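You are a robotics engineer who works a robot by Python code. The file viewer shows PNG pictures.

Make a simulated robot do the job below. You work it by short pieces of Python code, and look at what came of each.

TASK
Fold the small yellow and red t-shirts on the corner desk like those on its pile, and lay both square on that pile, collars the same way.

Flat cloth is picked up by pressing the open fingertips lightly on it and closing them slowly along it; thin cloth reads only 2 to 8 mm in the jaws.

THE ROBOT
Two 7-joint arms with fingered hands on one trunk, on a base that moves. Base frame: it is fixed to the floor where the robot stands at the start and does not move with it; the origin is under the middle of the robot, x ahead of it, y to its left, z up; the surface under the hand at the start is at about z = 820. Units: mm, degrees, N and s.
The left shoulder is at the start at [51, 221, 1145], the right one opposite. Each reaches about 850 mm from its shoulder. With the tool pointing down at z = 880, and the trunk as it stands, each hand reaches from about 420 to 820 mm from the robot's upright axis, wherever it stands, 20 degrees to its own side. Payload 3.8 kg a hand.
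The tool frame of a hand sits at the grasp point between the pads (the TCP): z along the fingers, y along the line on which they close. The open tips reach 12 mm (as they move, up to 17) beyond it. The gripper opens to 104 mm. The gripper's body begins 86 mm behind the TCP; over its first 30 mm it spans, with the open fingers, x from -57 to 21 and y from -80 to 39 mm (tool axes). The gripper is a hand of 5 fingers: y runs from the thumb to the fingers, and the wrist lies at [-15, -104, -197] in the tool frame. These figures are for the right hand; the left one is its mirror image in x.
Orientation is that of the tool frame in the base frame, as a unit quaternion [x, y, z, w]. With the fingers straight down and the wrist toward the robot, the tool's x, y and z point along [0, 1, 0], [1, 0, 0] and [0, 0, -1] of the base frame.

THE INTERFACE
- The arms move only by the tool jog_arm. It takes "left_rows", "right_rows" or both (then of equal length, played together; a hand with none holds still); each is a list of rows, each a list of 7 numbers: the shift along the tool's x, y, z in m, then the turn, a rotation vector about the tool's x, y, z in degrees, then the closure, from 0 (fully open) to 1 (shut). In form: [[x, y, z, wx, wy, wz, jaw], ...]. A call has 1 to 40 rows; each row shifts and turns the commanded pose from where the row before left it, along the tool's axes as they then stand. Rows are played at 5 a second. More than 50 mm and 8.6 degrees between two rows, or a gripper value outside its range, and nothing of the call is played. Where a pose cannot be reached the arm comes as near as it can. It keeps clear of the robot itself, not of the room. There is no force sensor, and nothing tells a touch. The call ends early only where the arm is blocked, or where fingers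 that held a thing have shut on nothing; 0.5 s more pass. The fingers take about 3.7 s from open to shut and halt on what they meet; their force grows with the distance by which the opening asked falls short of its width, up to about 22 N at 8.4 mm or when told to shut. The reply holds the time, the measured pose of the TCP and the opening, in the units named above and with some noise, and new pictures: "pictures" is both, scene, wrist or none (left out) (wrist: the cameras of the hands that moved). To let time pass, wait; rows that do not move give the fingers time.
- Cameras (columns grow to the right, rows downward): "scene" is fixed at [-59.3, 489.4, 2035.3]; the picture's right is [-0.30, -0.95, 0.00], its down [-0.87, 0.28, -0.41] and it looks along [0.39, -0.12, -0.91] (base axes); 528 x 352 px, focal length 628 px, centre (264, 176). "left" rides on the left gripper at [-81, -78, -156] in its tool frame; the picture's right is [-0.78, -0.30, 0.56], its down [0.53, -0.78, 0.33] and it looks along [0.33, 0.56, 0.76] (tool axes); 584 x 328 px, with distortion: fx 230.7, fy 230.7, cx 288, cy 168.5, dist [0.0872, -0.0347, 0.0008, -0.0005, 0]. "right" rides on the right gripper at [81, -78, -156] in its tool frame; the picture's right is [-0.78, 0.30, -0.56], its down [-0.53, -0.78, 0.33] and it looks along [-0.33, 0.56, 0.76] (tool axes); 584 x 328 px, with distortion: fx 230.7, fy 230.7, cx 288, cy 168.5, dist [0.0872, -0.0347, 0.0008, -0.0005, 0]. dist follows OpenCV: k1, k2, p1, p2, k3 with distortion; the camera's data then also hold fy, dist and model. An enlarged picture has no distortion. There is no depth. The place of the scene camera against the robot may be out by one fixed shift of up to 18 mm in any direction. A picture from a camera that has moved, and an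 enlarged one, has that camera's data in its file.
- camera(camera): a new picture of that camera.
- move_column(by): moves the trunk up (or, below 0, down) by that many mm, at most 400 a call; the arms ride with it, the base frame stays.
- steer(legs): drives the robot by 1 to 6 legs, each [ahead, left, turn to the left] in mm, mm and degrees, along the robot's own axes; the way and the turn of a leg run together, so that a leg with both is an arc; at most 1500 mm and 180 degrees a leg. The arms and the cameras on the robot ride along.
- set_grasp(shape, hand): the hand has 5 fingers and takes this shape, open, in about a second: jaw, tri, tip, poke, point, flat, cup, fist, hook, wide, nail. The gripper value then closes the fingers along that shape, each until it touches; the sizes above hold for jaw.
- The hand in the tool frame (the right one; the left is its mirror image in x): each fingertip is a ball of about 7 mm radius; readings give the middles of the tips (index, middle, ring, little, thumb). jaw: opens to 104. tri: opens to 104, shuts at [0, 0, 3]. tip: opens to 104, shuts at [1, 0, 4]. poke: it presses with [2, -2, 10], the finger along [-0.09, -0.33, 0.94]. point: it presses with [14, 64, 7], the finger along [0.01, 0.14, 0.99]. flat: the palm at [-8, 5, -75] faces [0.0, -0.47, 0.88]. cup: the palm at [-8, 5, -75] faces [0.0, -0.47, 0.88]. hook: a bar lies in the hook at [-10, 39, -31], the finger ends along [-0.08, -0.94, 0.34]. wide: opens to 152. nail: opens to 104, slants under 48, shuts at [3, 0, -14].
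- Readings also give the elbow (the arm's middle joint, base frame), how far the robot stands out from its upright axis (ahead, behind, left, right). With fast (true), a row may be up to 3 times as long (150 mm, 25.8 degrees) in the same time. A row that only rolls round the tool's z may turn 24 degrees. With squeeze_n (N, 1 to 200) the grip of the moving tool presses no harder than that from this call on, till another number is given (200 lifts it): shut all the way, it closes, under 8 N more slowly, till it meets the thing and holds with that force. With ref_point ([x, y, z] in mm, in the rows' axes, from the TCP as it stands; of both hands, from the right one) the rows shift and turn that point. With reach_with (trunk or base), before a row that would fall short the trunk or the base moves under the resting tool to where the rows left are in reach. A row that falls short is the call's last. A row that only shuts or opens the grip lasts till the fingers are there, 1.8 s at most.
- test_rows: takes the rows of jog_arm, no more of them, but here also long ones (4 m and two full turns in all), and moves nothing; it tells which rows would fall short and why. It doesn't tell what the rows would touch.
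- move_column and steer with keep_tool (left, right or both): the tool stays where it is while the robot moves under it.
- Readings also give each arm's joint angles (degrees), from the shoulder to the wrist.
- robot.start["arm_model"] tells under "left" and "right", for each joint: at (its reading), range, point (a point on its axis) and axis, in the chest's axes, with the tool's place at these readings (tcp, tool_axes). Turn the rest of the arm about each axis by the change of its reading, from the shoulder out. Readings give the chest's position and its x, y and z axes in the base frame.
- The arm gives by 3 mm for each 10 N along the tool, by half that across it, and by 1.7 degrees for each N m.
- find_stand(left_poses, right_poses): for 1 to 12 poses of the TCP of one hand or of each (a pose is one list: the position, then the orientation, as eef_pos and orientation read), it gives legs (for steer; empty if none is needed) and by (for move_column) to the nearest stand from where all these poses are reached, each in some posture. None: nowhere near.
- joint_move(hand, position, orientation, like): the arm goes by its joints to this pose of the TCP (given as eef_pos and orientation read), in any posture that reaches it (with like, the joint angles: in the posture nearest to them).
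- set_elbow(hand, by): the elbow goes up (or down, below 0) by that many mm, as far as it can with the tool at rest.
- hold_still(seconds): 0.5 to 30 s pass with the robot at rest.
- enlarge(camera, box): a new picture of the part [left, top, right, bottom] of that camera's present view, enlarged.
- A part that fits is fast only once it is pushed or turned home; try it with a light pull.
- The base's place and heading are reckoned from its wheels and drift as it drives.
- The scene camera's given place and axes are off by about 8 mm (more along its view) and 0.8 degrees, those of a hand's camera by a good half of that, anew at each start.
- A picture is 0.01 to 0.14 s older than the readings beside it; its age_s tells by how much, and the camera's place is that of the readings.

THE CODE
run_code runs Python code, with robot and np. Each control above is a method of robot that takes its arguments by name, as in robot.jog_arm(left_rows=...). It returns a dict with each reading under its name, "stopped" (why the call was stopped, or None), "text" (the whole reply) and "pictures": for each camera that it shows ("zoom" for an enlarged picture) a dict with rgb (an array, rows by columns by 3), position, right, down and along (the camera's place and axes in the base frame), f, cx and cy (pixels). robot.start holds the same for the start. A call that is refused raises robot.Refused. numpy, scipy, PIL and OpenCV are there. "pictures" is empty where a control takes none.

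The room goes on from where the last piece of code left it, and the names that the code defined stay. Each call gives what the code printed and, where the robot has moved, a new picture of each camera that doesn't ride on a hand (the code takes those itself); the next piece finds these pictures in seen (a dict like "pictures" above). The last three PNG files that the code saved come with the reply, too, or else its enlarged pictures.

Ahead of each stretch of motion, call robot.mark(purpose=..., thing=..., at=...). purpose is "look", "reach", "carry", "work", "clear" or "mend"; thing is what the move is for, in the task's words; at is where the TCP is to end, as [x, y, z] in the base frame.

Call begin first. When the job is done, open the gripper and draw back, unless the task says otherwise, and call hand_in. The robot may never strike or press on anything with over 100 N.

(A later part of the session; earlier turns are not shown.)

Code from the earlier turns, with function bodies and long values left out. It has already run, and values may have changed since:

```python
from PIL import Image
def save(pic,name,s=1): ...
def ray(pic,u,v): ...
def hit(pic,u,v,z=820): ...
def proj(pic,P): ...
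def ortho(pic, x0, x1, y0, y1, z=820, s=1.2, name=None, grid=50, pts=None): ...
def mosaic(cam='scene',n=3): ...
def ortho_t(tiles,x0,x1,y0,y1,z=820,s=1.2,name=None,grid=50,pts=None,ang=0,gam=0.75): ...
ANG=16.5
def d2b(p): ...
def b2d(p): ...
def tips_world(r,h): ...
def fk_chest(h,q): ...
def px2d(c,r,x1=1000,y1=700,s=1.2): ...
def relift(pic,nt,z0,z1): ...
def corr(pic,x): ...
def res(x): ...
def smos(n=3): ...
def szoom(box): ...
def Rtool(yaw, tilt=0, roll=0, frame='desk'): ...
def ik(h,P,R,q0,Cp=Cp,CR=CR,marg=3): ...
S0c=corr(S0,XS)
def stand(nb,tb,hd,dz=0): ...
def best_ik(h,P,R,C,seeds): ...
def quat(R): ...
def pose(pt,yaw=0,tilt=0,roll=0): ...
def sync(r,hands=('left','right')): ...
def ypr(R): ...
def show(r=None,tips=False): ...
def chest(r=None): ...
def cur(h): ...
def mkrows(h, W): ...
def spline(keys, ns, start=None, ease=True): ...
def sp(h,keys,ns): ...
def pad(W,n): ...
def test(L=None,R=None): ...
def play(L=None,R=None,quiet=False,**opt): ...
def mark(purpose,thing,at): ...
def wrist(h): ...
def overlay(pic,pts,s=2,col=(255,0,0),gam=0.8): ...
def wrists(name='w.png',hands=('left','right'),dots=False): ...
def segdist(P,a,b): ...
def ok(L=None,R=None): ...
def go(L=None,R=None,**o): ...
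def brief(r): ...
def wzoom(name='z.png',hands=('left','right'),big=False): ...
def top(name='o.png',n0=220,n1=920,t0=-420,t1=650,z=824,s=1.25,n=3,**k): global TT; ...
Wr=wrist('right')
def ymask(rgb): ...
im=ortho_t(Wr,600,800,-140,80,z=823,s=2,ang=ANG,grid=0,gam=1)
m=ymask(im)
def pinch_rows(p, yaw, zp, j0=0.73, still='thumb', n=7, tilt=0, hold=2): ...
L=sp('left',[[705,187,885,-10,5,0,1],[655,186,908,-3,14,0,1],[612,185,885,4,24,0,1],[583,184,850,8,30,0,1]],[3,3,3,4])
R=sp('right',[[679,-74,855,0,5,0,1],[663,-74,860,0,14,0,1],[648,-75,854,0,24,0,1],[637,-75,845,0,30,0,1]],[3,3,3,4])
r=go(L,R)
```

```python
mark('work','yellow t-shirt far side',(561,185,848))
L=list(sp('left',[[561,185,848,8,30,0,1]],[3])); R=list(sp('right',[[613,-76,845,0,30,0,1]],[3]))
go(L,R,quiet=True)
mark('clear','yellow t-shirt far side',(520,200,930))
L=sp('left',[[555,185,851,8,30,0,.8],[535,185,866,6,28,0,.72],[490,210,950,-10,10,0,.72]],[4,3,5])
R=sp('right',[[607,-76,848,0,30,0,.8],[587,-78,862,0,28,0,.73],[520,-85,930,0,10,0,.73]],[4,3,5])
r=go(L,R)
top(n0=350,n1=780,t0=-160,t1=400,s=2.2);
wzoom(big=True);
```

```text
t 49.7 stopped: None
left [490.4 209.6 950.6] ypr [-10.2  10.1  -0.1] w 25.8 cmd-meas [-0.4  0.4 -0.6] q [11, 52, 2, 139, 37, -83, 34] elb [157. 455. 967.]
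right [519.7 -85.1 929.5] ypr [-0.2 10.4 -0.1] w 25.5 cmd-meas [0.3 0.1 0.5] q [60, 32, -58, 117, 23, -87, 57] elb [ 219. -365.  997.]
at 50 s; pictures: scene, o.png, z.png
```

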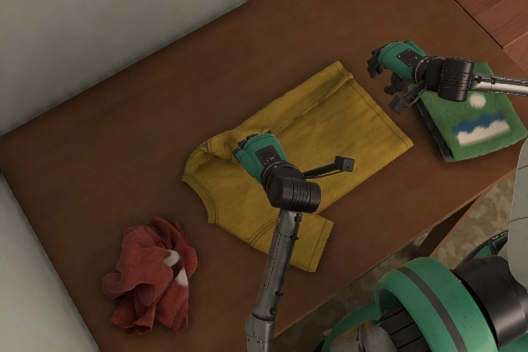

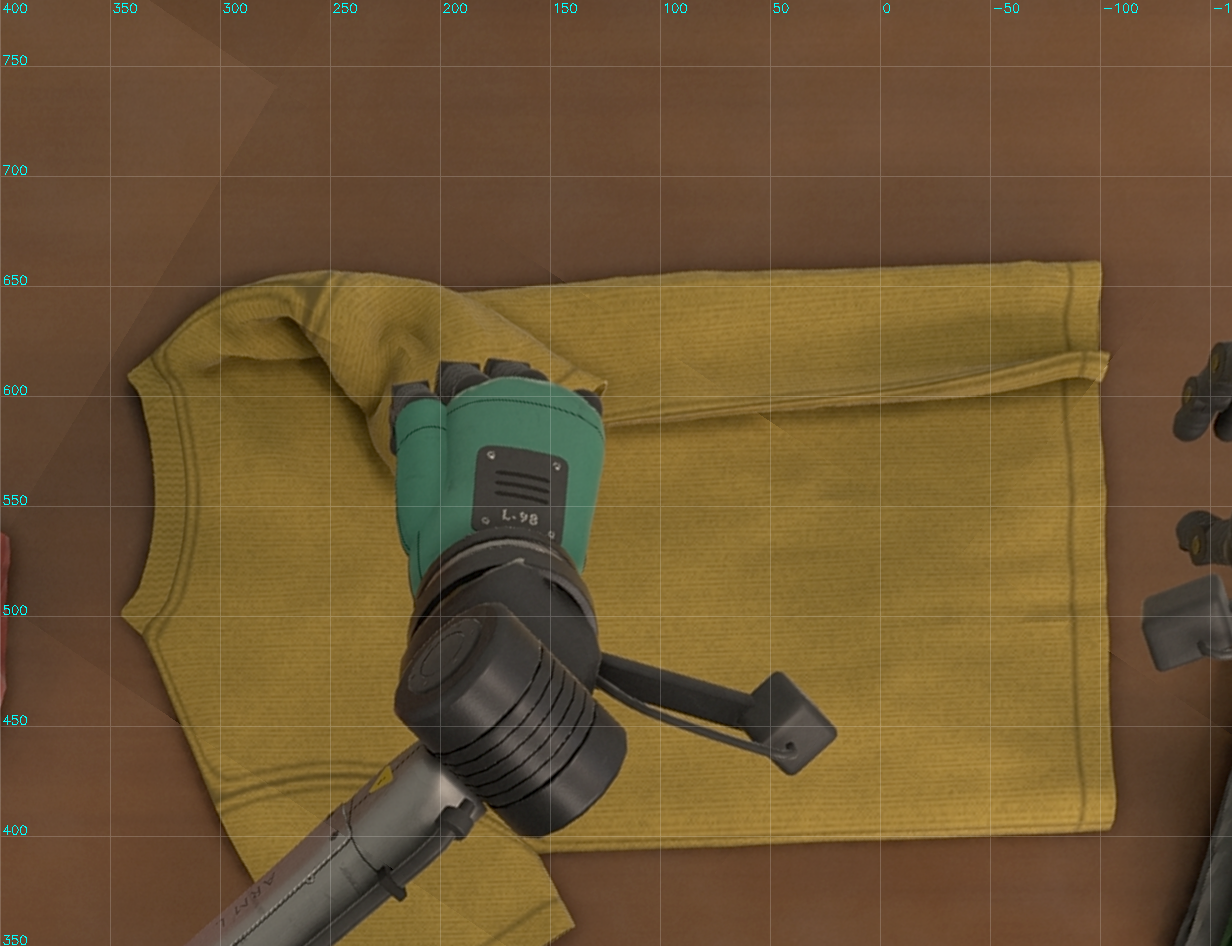

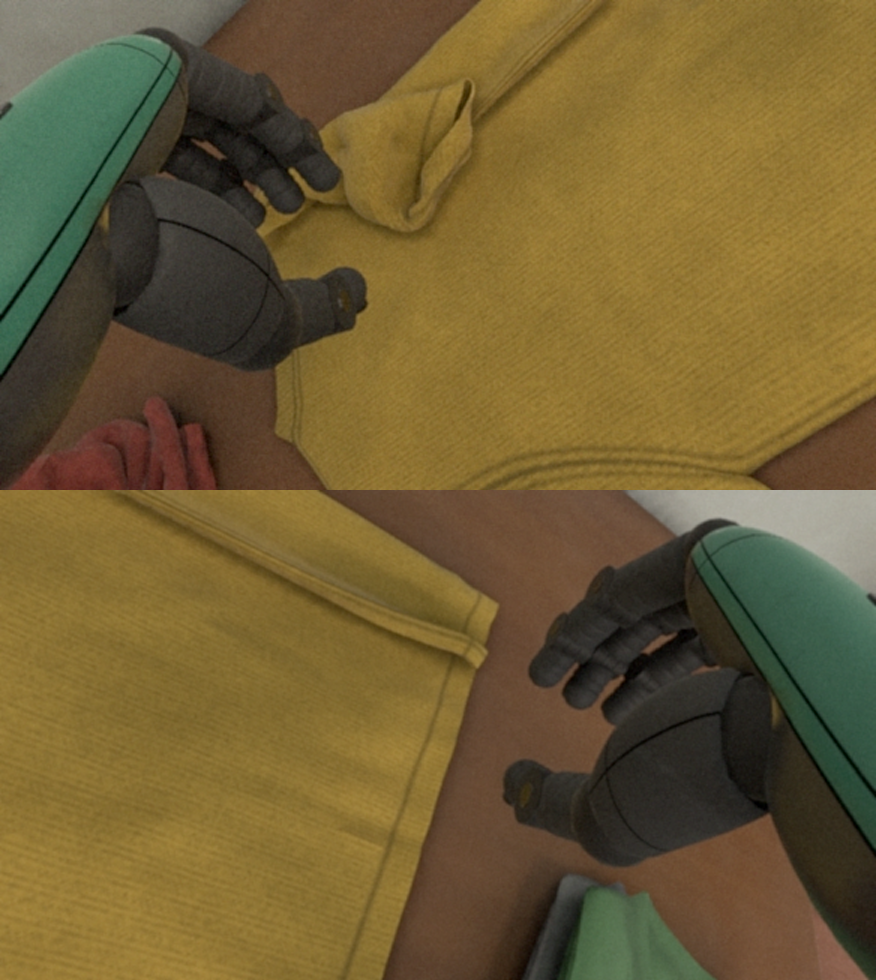

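```python
def tri(obs):
    A=np.zeros((3,3));b=np.zeros(3)
    rs=[ray(p_,*uv) for p_,uv in obs]
    for o,d in rs: M=np.eye(3)-np.outer(d,d); A+=M; b+=M@o
    X=np.linalg.solve(A,b); return b2d(X),[round(float(np.linalg.norm(np.cross(X-o,d))),1) for o,d in rs]
def zoom_at(cam,P,half,s=2,gam=.7):
    # enlarged view of a camera about a desk-frame point
    pic=S0c if cam=='scene' else wrist(cam); W,H=(528,352) if cam=='scene' else (584,328)
    u,v=proj(pic,d2b(P)); hw=half; hh=half*H/W
    u=np.clip(u,hw,W-hw); v=np.clip(v,hh,H-hh); box=[int(u-hw),int(v-hh),int(u+hw),int(v+hh)]
    z=szoom(box) if cam=='scene' else robot.enlarge(camera=cam,box=box)['pictures']['zoom']
    return z,overlay(z,None,s=s,gam=gam)
zl,a=zoom_at('left',(595,185,840),70); zr,b=zoom_at('right',(595,185,840),70); zs,c=zoom_at('scene',(605,200,840),60)
for n_,im in(('a.png',a),('b.png',b),('c.png',c)): Image.fromarray(im).save(n_)
```

```text
at 50 s; pictures: a.png, b.png, c.png
```

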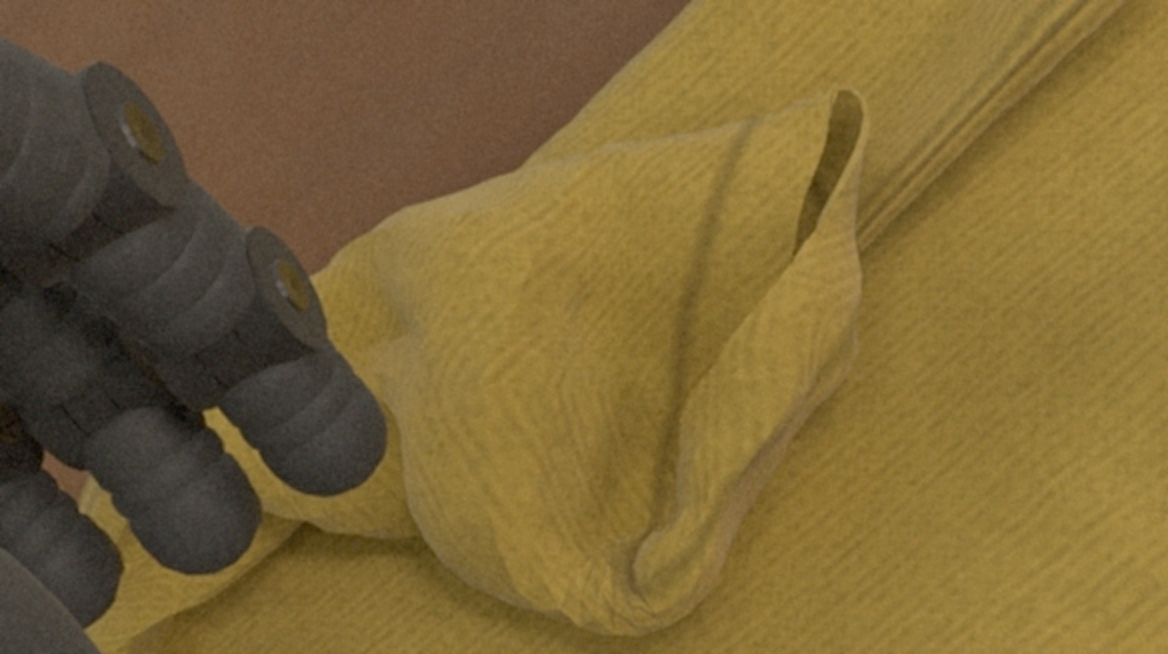

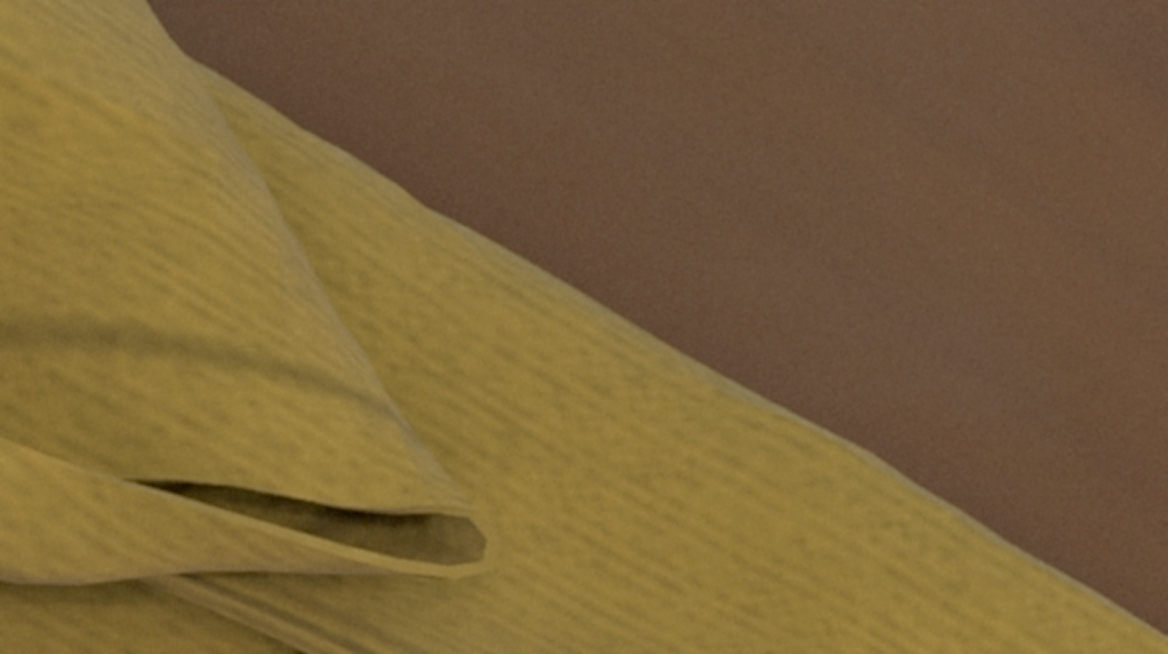

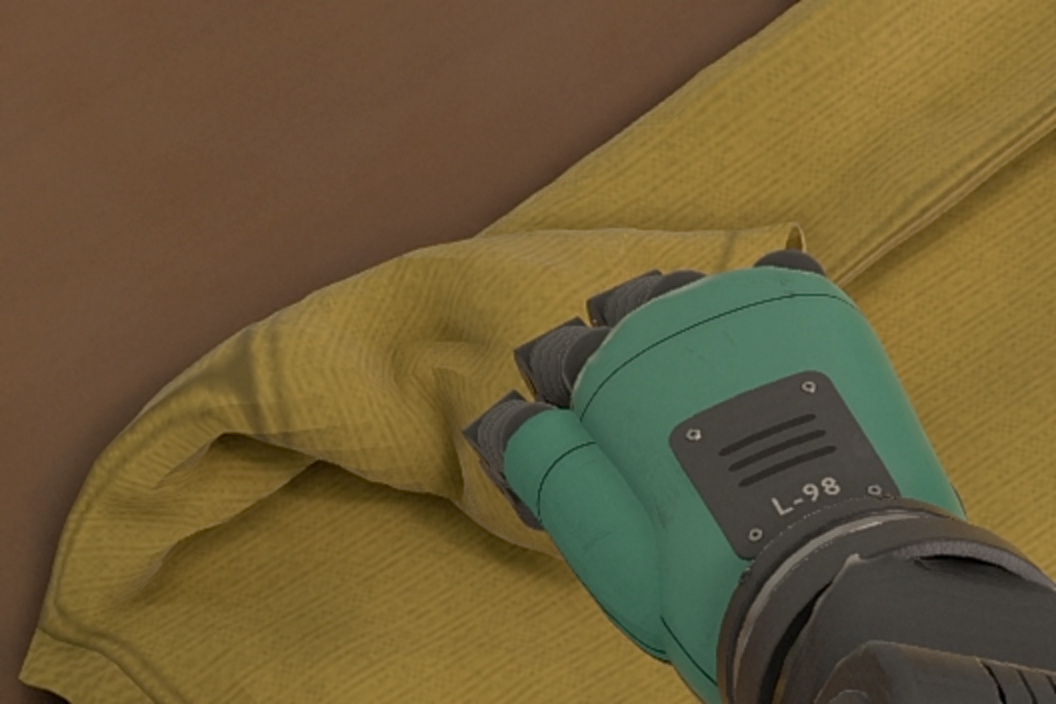

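```python
print('tip',tri([(zl,(852/2,90/2)),(zr,(486/2,545/2)),(zs,(797/2,223/2))]))
print('tip L+R',tri([(zl,(852/2,90/2)),(zr,(486/2,545/2))]))
print('stitch at top edge',tri([(zl,(752/2,120/2)),(zr,(392/2,405/2)),(zs,(735/2,232/2))]))
print('slit end',tri([(zl,(795/2,258/2)),(zr,(130/2,481/2))]))
ortho_t(zl,500,680,90,270,z=840,s=5,ang=ANG,grid=20,name='a.png');
```

```text
tip (array([591.87317918, 130.41380901, 848.75774518]), [4.2, 3.3, 3.8])
tip L+R (array([582.49246831, 127.22591802, 857.43875858]), [0.0, 0.0])
stitch at top edge (array([597.72883226, 144.89301233, 852.21402227]), [3.7, 2.6, 2.9])
slit end (array([570.86903543, 150.85651679, 850.16580961]), [0.6, 0.6])
at 50 s; pictures: a.png
```

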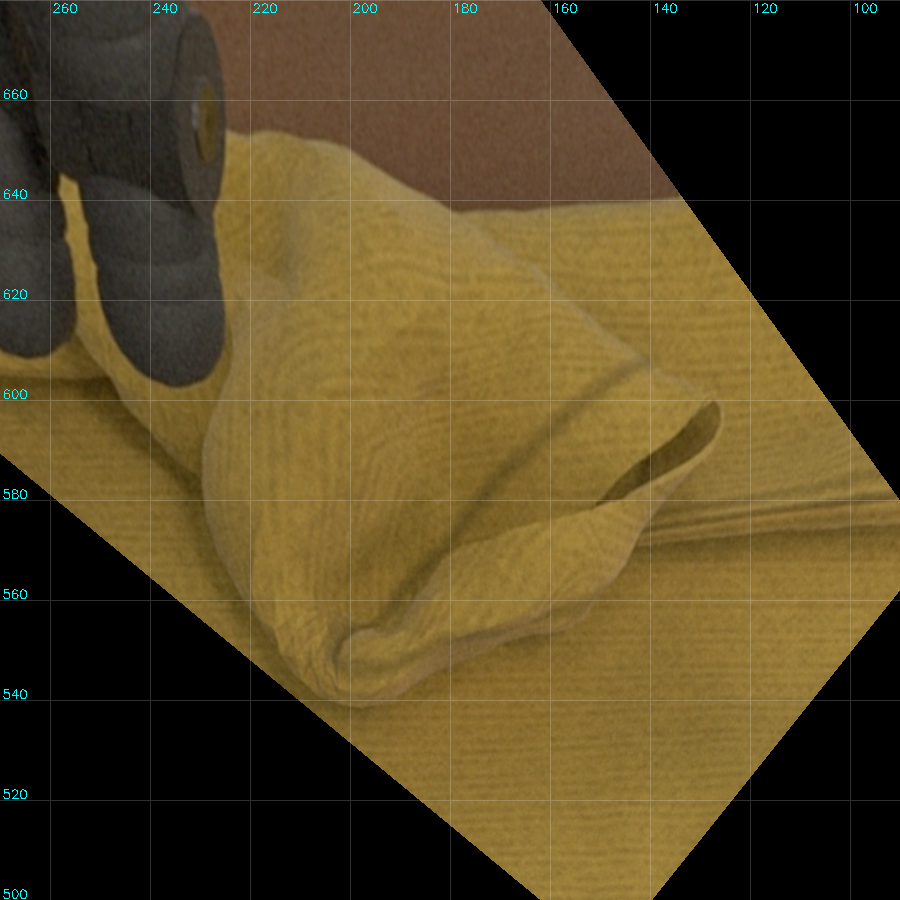

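```python
mark('mend','yellow t-shirt far sleeve',(590,143,847))
L=list(sp('left',[[575,155,895,-5,3,0,.5],[590,143,870,-5,0,0,.47],[590,143,847,-5,0,0,.47]],[5,2,3]))
r=go(L,quiet=True); brief(r); wzoom('z0.png',hands=('left',))
L=[[590,143,847,-5,0,0,j] for j in np.linspace(.47,1,10)[1:]]; L+=[L[-1]]*2
L+=list(spline([[587,150,868,-3,0,0,1]],[2],L[-1]))
r=go(L,quiet=True); brief(r); wzoom(hands=('left',));
```

```text
left cmd z 847.0 meas [590.4 142.4 847.6] w 54.0 tip z [844.1 844.1 847.8 844.9] local [ 33.3   3.8  34.8   3.7 -34.7   2.4] [-5.2  0.5 -0.4]
   right cmd z 930.0 meas [519.4 -85.6 929.2] w 25.5 tip z [928.4 929.  933.3 921.7] local [ 20.4   4.5  20.7   4.  -21.9   3.6] [-0.2 10.4 -0.1]
   left cmd z 868.0 meas [586.6 149.5 868.5] w 3.1 tip z [865.4 864.6 868.  868.6] local [ 7.1  3.2  8.9  3.8 -0.3 -0.1] [-2.9  0.3 -0.5]
   right cmd z 930.0 meas [519.4 -85.5 929.2] w 25.5 tip z [928.4 929.  933.3 921.7] local [ 20.4   4.5  20.7   4.  -21.9   3.6] [-0.2 10.4 -0.1]
at 56 s; pictures: scene, z0.png, z.png
```

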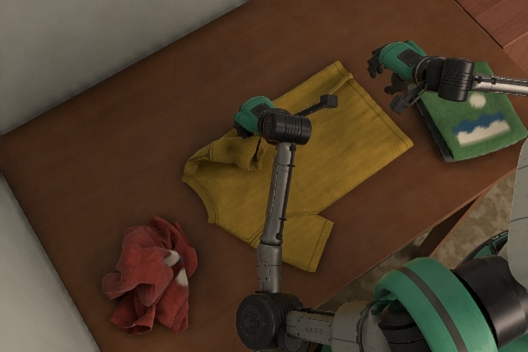

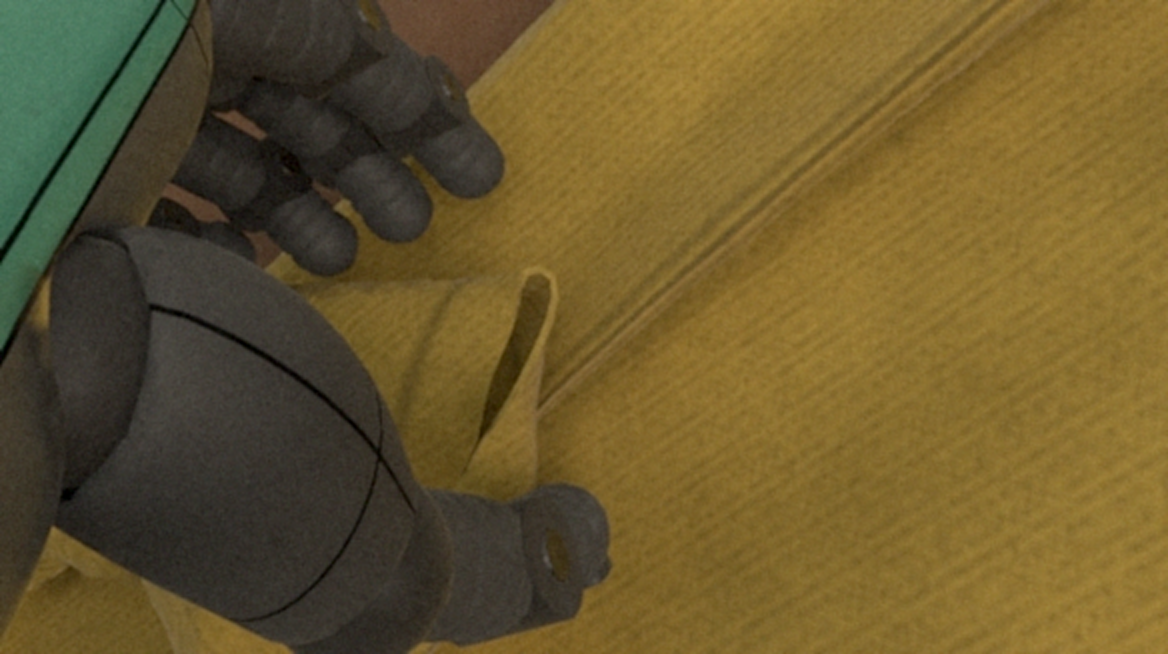

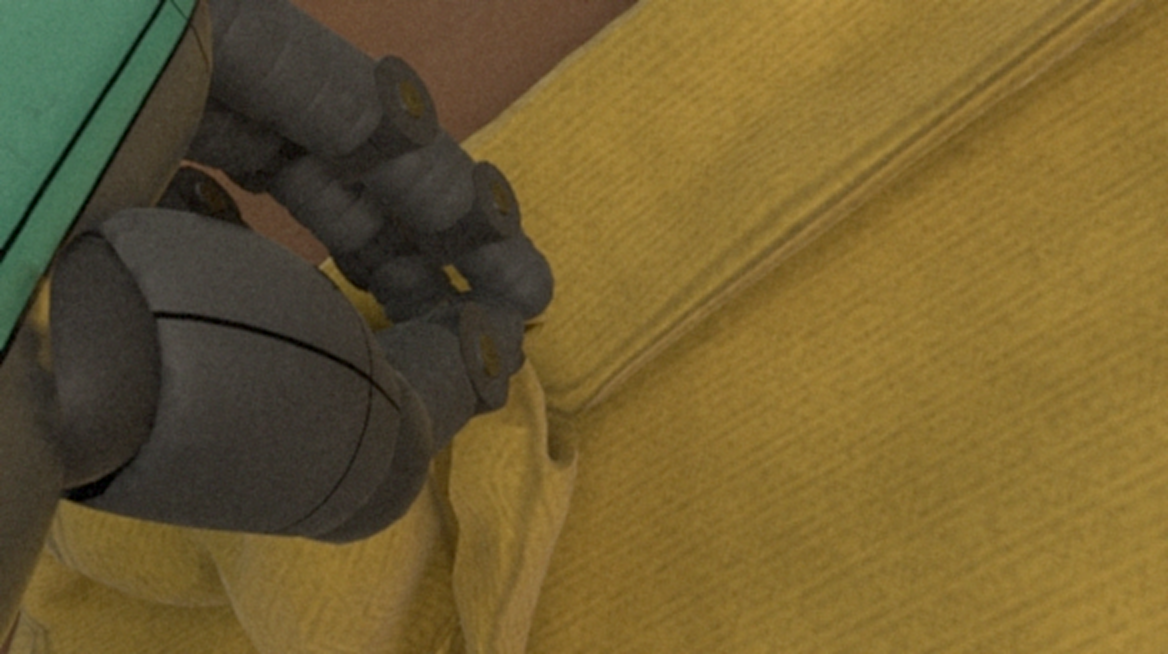

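```python
mark('mend','yellow t-shirt far sleeve',(497,228,848))
L=sp('left',[[578,175,905,3,5,0,1],[548,210,908,12,12,0,1],[512,226,872,20,18,0,1],[497,228,848,24,20,0,1]],[3,3,3,3])
r=go(L)
top(n0=350,n1=780,t0=-160,t1=400,s=2.2);
wzoom(hands=('left',),big=True);
```

```text
t 58.6 stopped: None
left [497.1 227.6 848. ] ypr [24.  19.8 -0.3] w 2.0 cmd-meas [-0.1  0.4  0. ] q [7, 45, -24, 134, -14, -89, 71] elb [138. 426. 930.]
right [519.5 -85.7 929.2] ypr [-0.2 10.4 -0.1] w 25.5 cmd-meas [0.5 0.7 0.8] q [60, 32, -58, 117, 23, -87, 57] elb [ 219. -365.  997.]
at 59 s; pictures: scene, o.png, z.png
```

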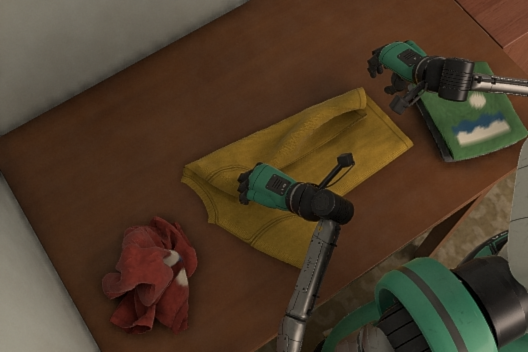

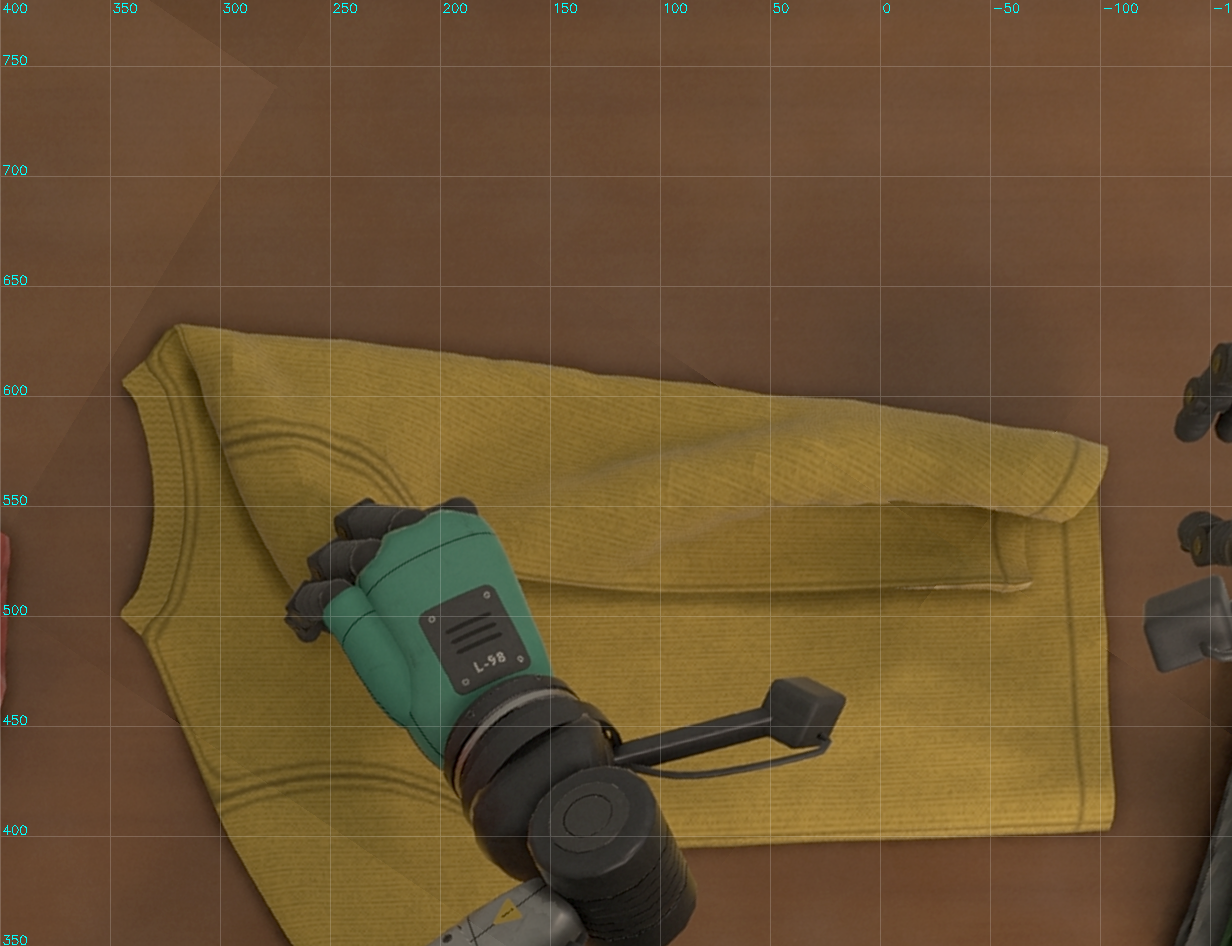

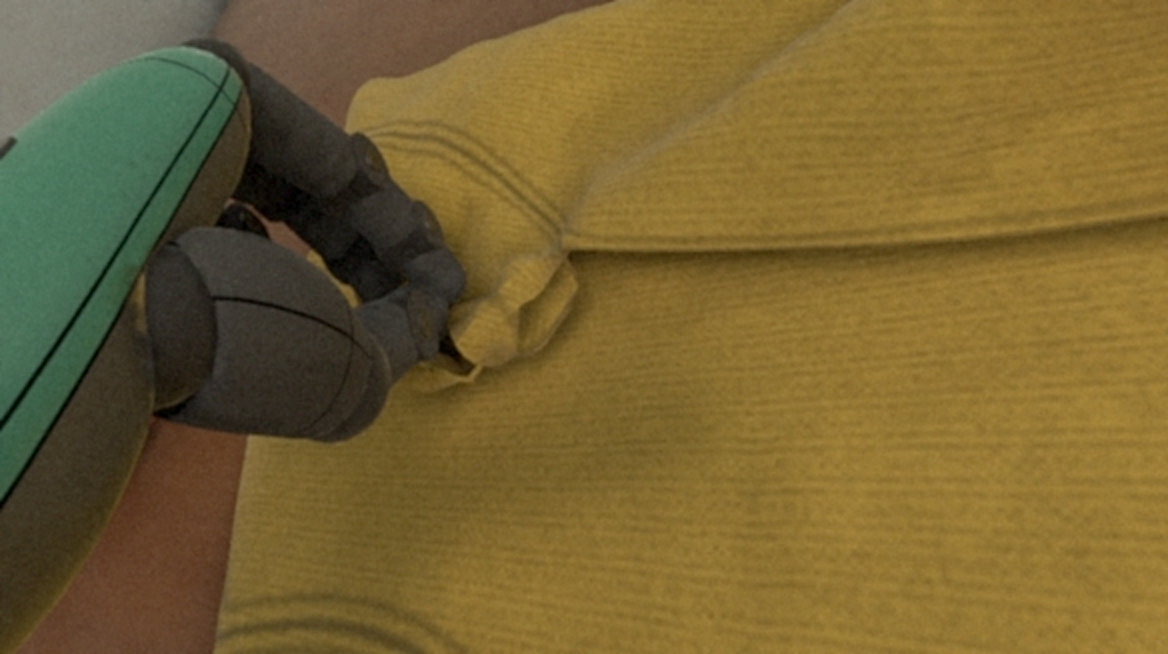

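```python
mark('mend','yellow t-shirt far side',(480,250,905))
L=sp('left',[[497,228,851,24,20,0,.74],[488,238,880,15,12,0,.72],[482,250,905,0,0,0,.72]],[4,3,4])
R=sp('right',[[522,-48,880,0,0,0,.73]],[11])
r=go(L,R)
top(n0=350,n1=780,t0=-160,t1=400,s=2.2);
zl,a=zoom_at('left',(500,215,828),110); zr,b=zoom_at('right',(530,-30,828),110); Image.fromarray(np.vstack([a,b])).save('z.png')
```

```text
t 61.9 stopped: None
left [482.4 249.3 905. ] ypr [ 0.   0.3 -0.5] w 28.3 cmd-meas [-0.4  0.7  0. ] q [8, 58, 1, 134, 40, -85, 44] elb [148. 476. 990.]
right [521.9 -47.8 879.9] ypr [-0.2  0.2  0.1] w 25.5 cmd-meas [ 0.1 -0.2  0.1] q [60, 23, -61, 106, 26, -89, 55] elb [ 239. -324.  985.]
at 62 s; pictures: scene, o.png, z.png
```

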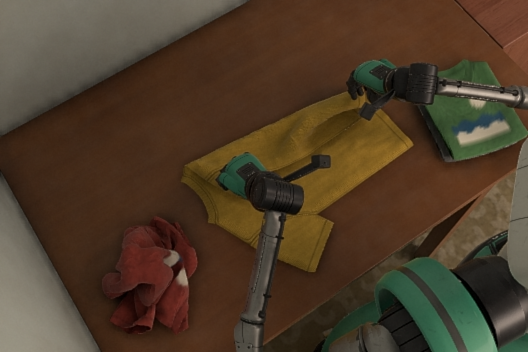

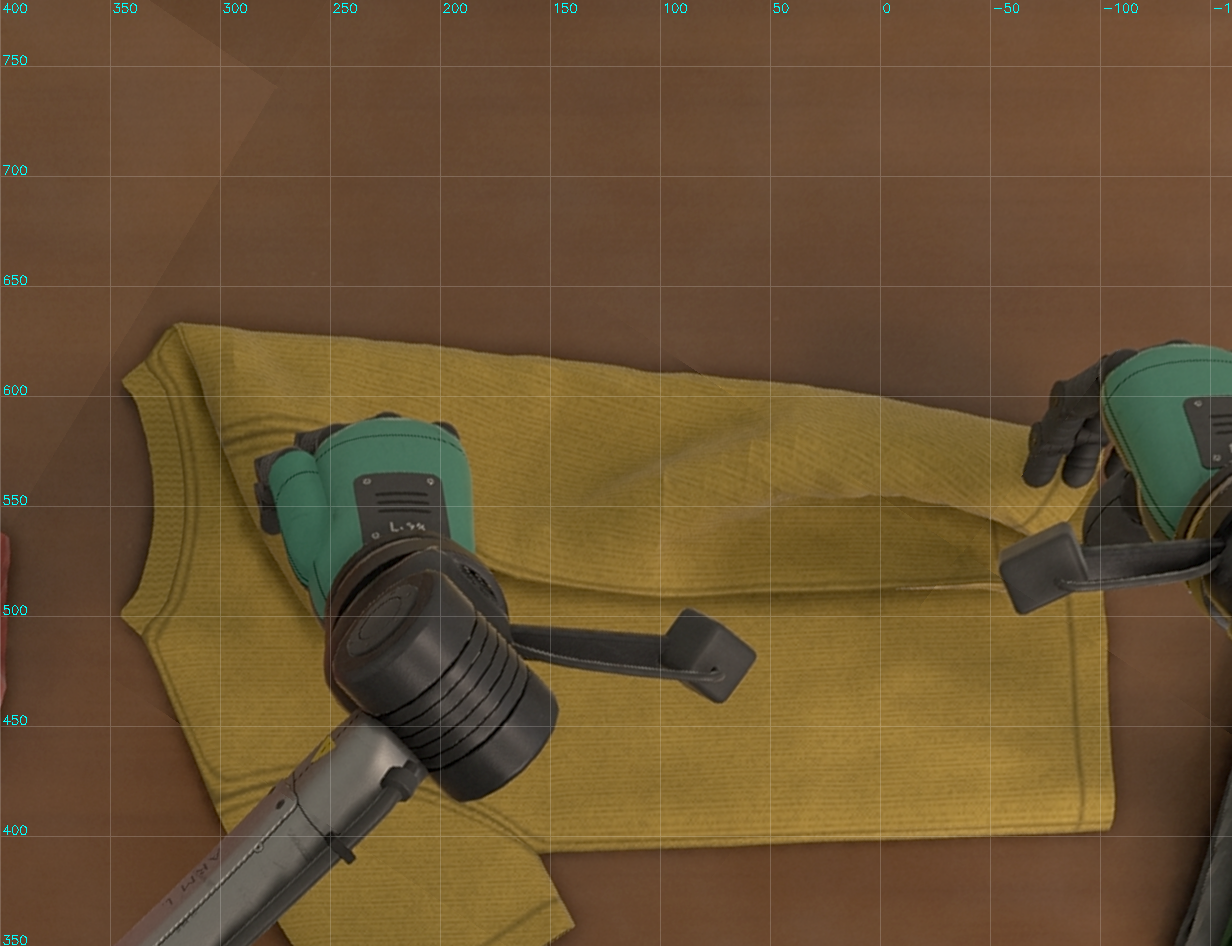

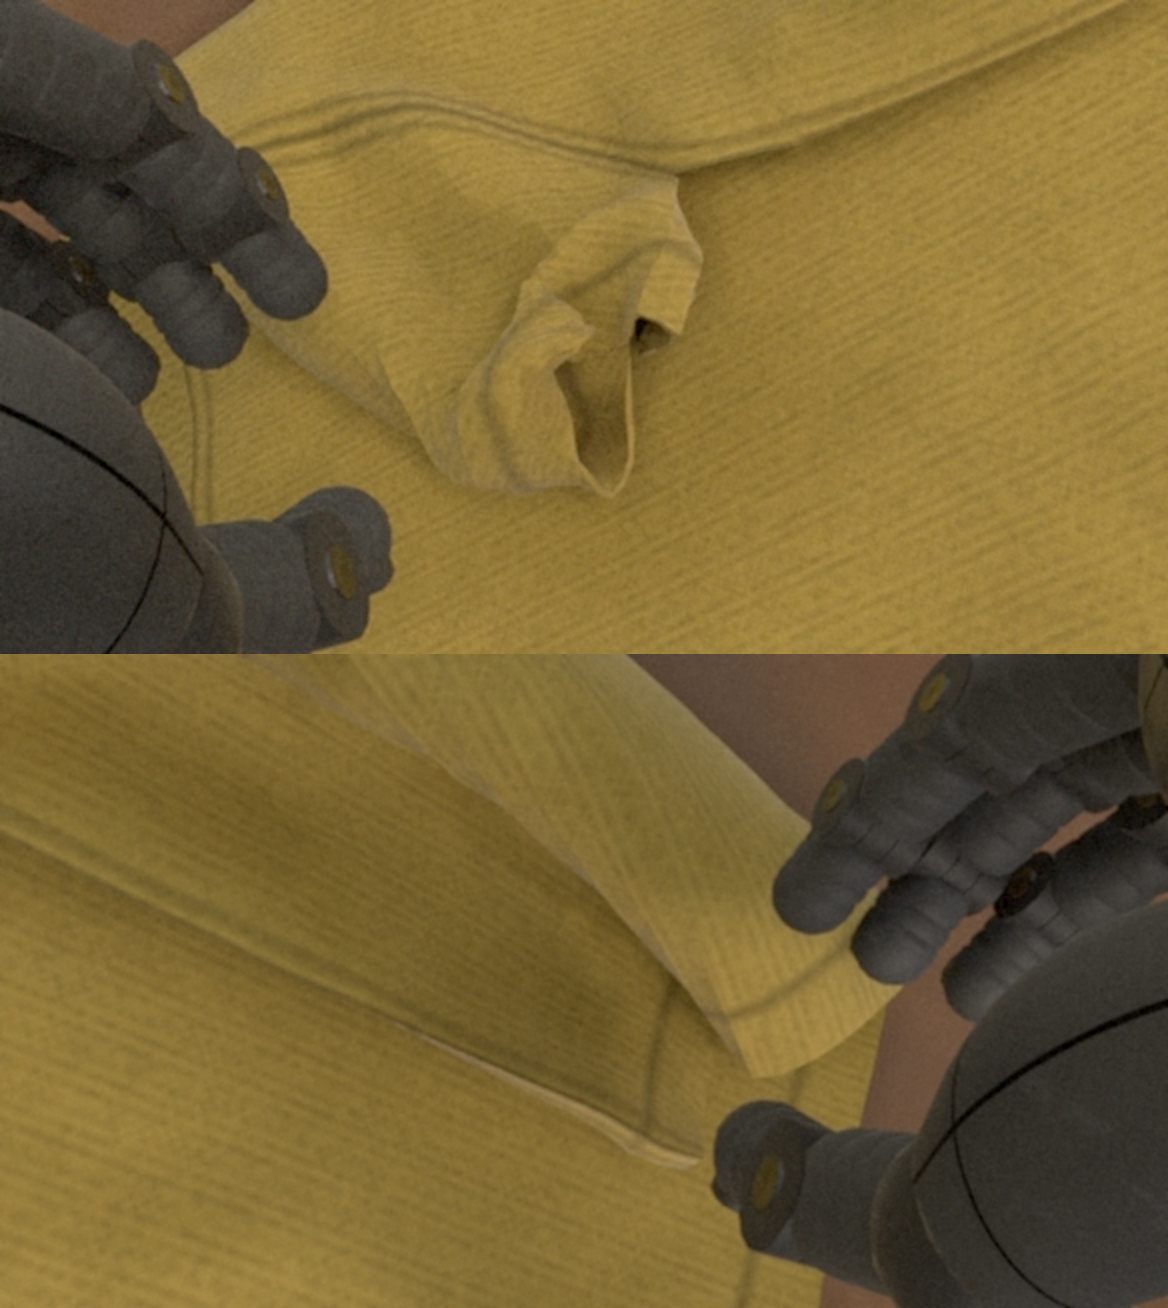

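```python
zr2,b=zoom_at('right',(490,205,840),90); Image.fromarray(b).save('b.png')
a=ortho_t(zl,430,590,130,290,z=835,s=4,ang=ANG,grid=20); b=ortho_t(zr,460,620,-120,40,z=828,s=4,ang=ANG,grid=20); Image.fromarray(np.hstack([a,b])).save('a.png')
zl2,b=zoom_at('left',(520,-30,830),90); Image.fromarray(b).save('c.png')
```

```text
at 62 s; pictures: b.png, a.png, c.png
```

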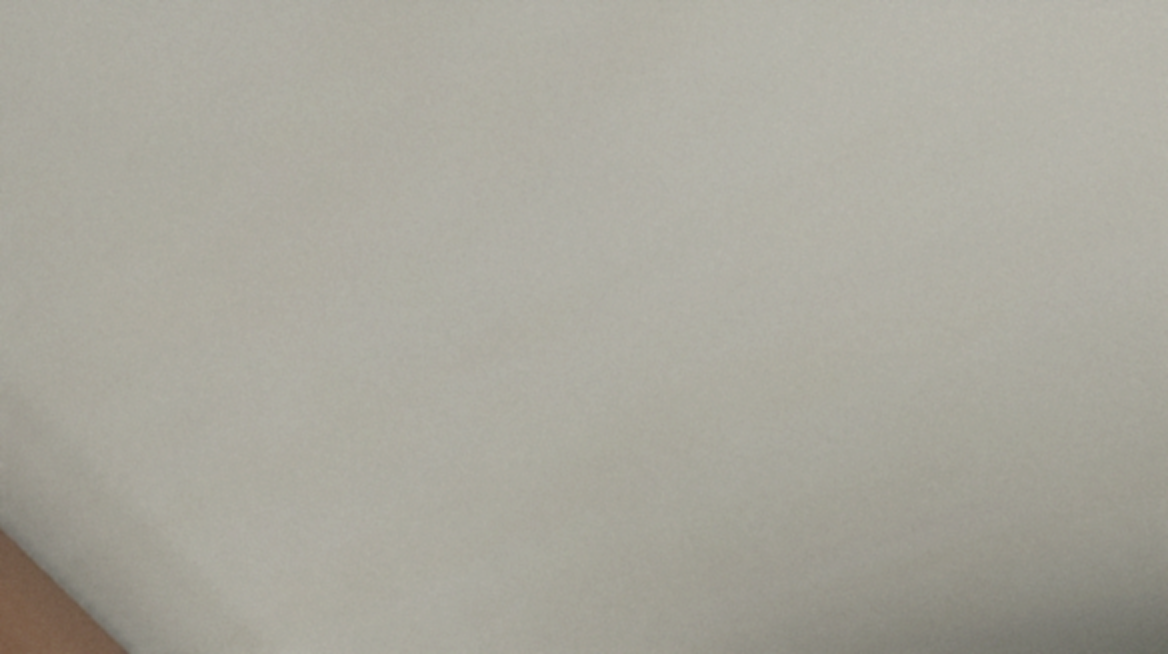

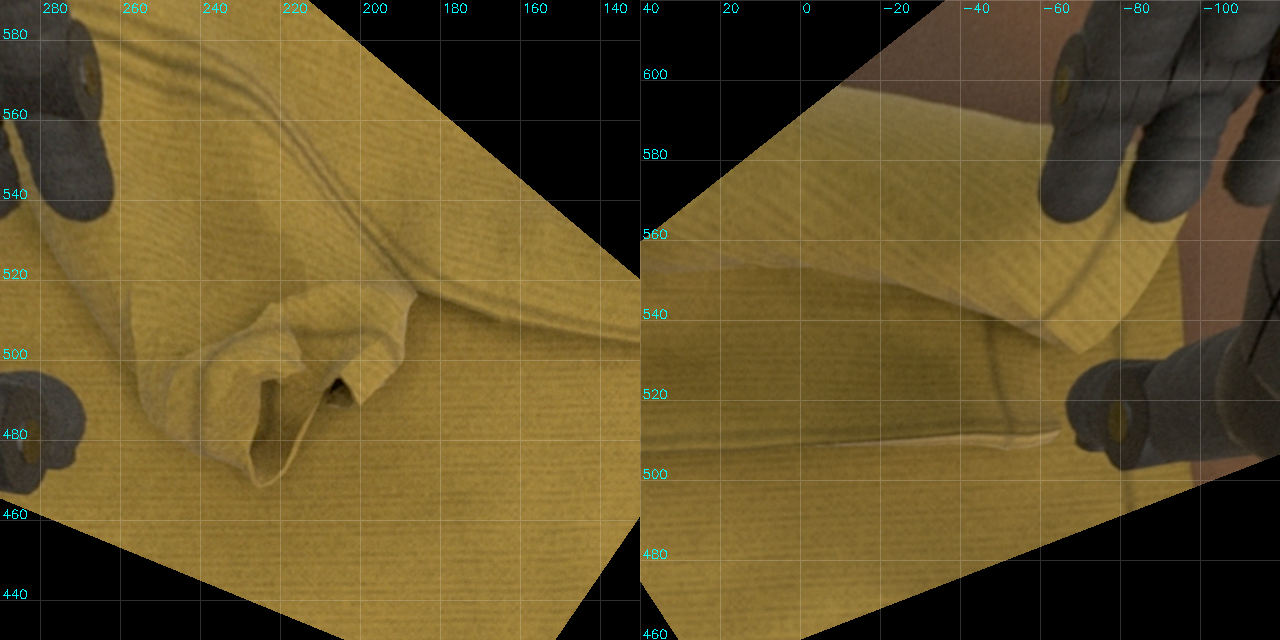

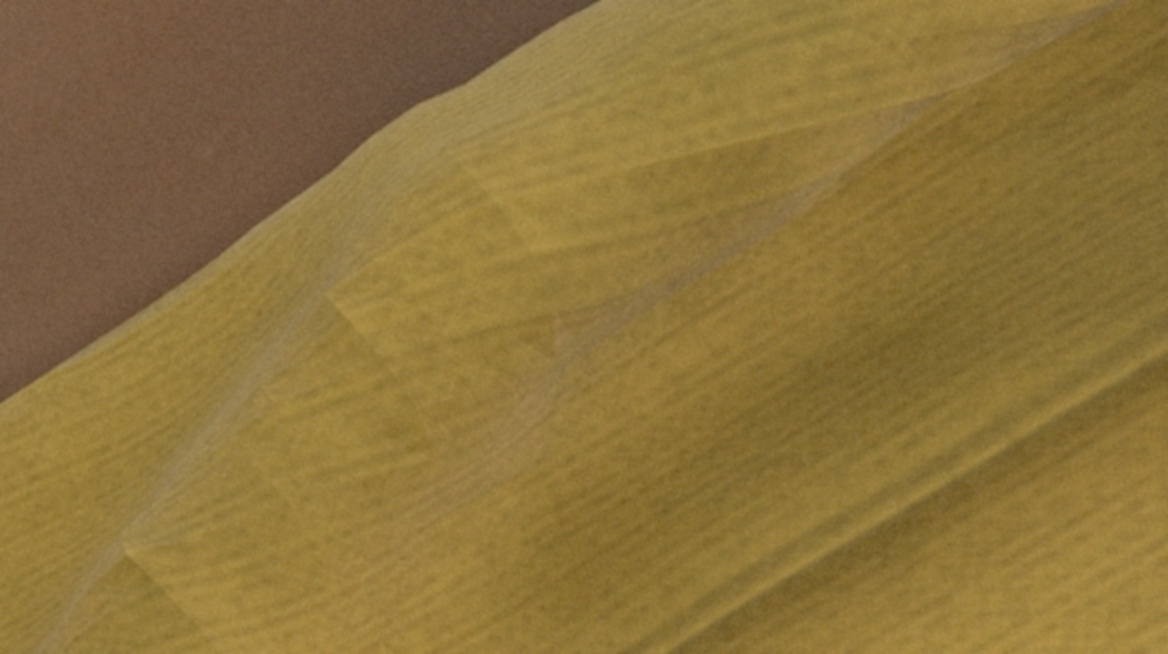

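```python
mark('mend','yellow t-shirt far side',(476,229,838))
L=list(sp('left',[[476,229,862,0,0,0,.74],[476,229,838,0,0,0,.74]],[3,3]))
R=list(sp('right',[[517,-46,855,0,0,0,.77],[517,-46,832.5,0,0,0,.77]],[3,3]))
r=go(L,R,quiet=True); brief(r); wzoom('z0.png')
L=pinch_rows((476,229),0,838,.74); R=pinch_rows((517,-46),0,832.5,.77)
L+=list(spline([[475,229,868,0,0,0,1]],[3],L[-1])); R+=list(spline([[518,-48,860,0,0,0,1]],[3],R[-1]))
r=go(L,R,quiet=True); brief(r); wzoom();
```

```text
left cmd z 838.0 meas [476.  228.1 838. ] w 28.3 tip z [834.1 833.3 838.  834.6] local [ 20.    4.1  21.6   4.7 -21.2   3.3] [ 0.1  0.3 -0.6]
   right cmd z 832.5 meas [517.4 -46.1 835.1] w 23.2 tip z [831.5 832.7 836.  831.7] local [ 18.4   3.7  17.9   2.6 -19.8   3.2] [ 0.   0.5 -0.2]
   left cmd z 868.0 meas [475.1 228.3 867.4] w 3.6 tip z [863.8 864.6 866.7 868.3] local [ 8.3  3.7  6.7  2.8  0.1 -0.9] [ 0.1  0.3 -0.5]
   right cmd z 860.0 meas [517.7 -48.1 859.5] w 5.0 tip z [855.6 857.7 859.4 860. ] local [10.   3.9  7.1  1.9 -1.1 -0.5] [-0.1 -0.  -0.3]
at 67 s; pictures: scene, z0.png, z.png
```

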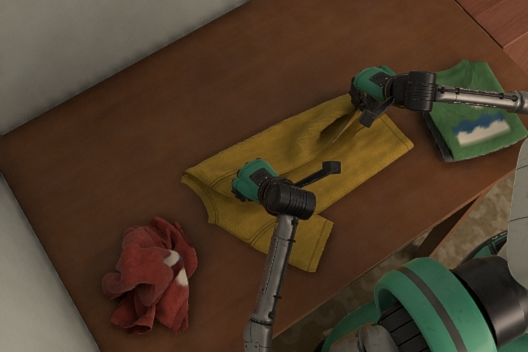

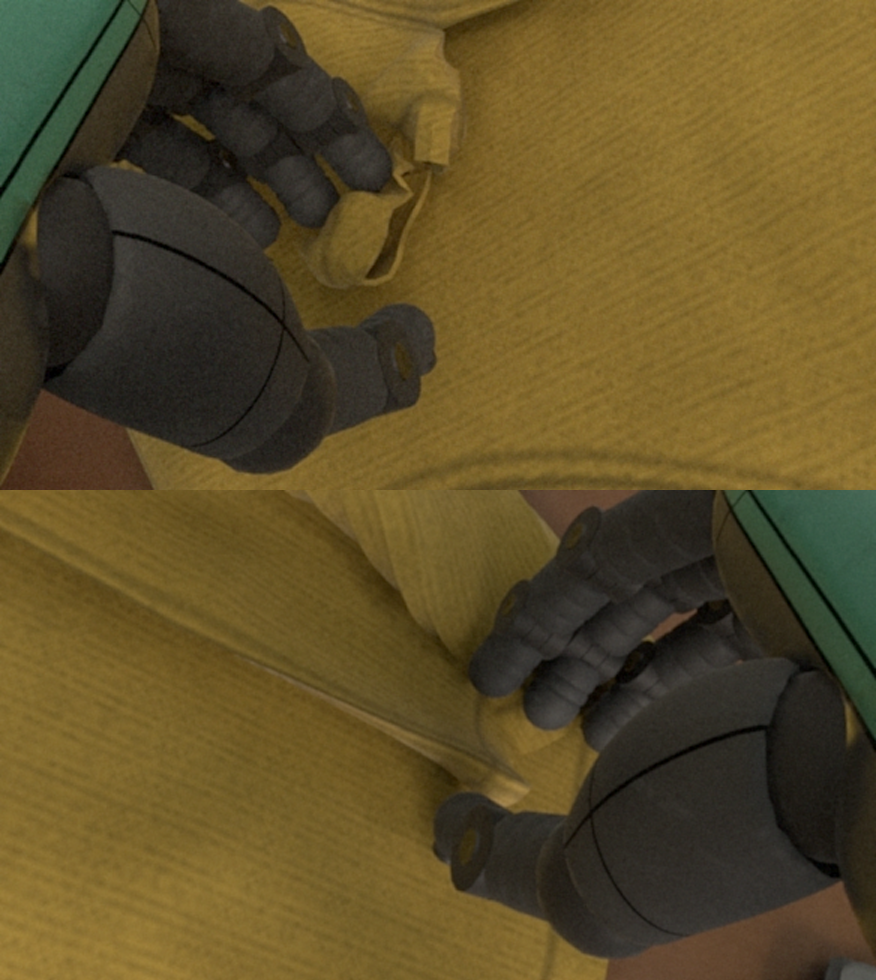

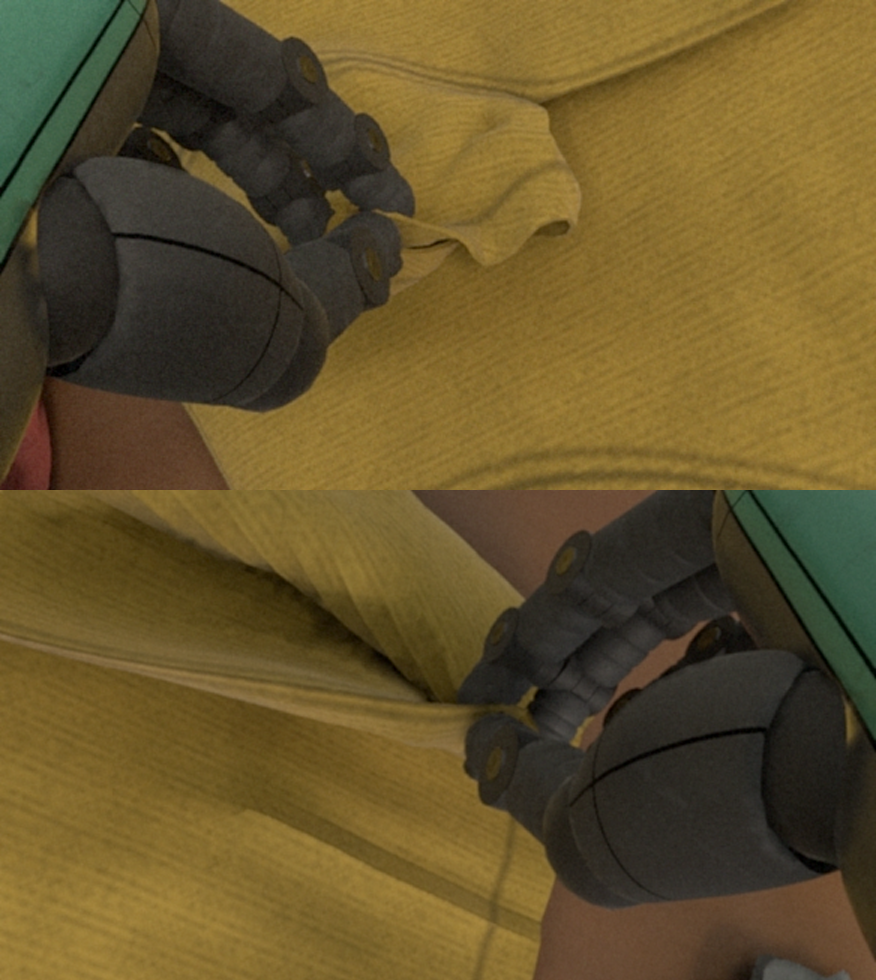

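```python
mark('mend','yellow t-shirt far side',(672,229,974))
L=sp('left',[[530,229,935,0,0,0,1],[600,229,980,0,0,0,1],[672,229,974,0,0,0,1]],[4,4,4])
R=sp('right',[[560,-60,918,0,0,0,1],[622,-72,920,0,0,0,1],[690,-78,878,0,0,0,1]],[4,4,4])
r=go(L,R)
top(n0=350,n1=780,t0=-160,t1=400,s=2.2);
wrists();
```

```text
t 70.7 stopped: None
left [671.8 229.7 974.2] ypr [-0.1  0.1 -0.3] w 0.0 cmd-meas [ 0.2 -0.7 -0.2] q [58, 38, -25, 90, 36, -89, 26] elb [ 307.  375. 1014.]
right [689.6 -78.2 878.5] ypr [-0.2  0.3 -0. ] w 5.0 cmd-meas [ 0.4  0.2 -0.5] q [74, 6, -57, 56, 32, -68, 35] elb [ 294. -246. 1040.]
at 71 s; pictures: scene, o.png, w.png
```

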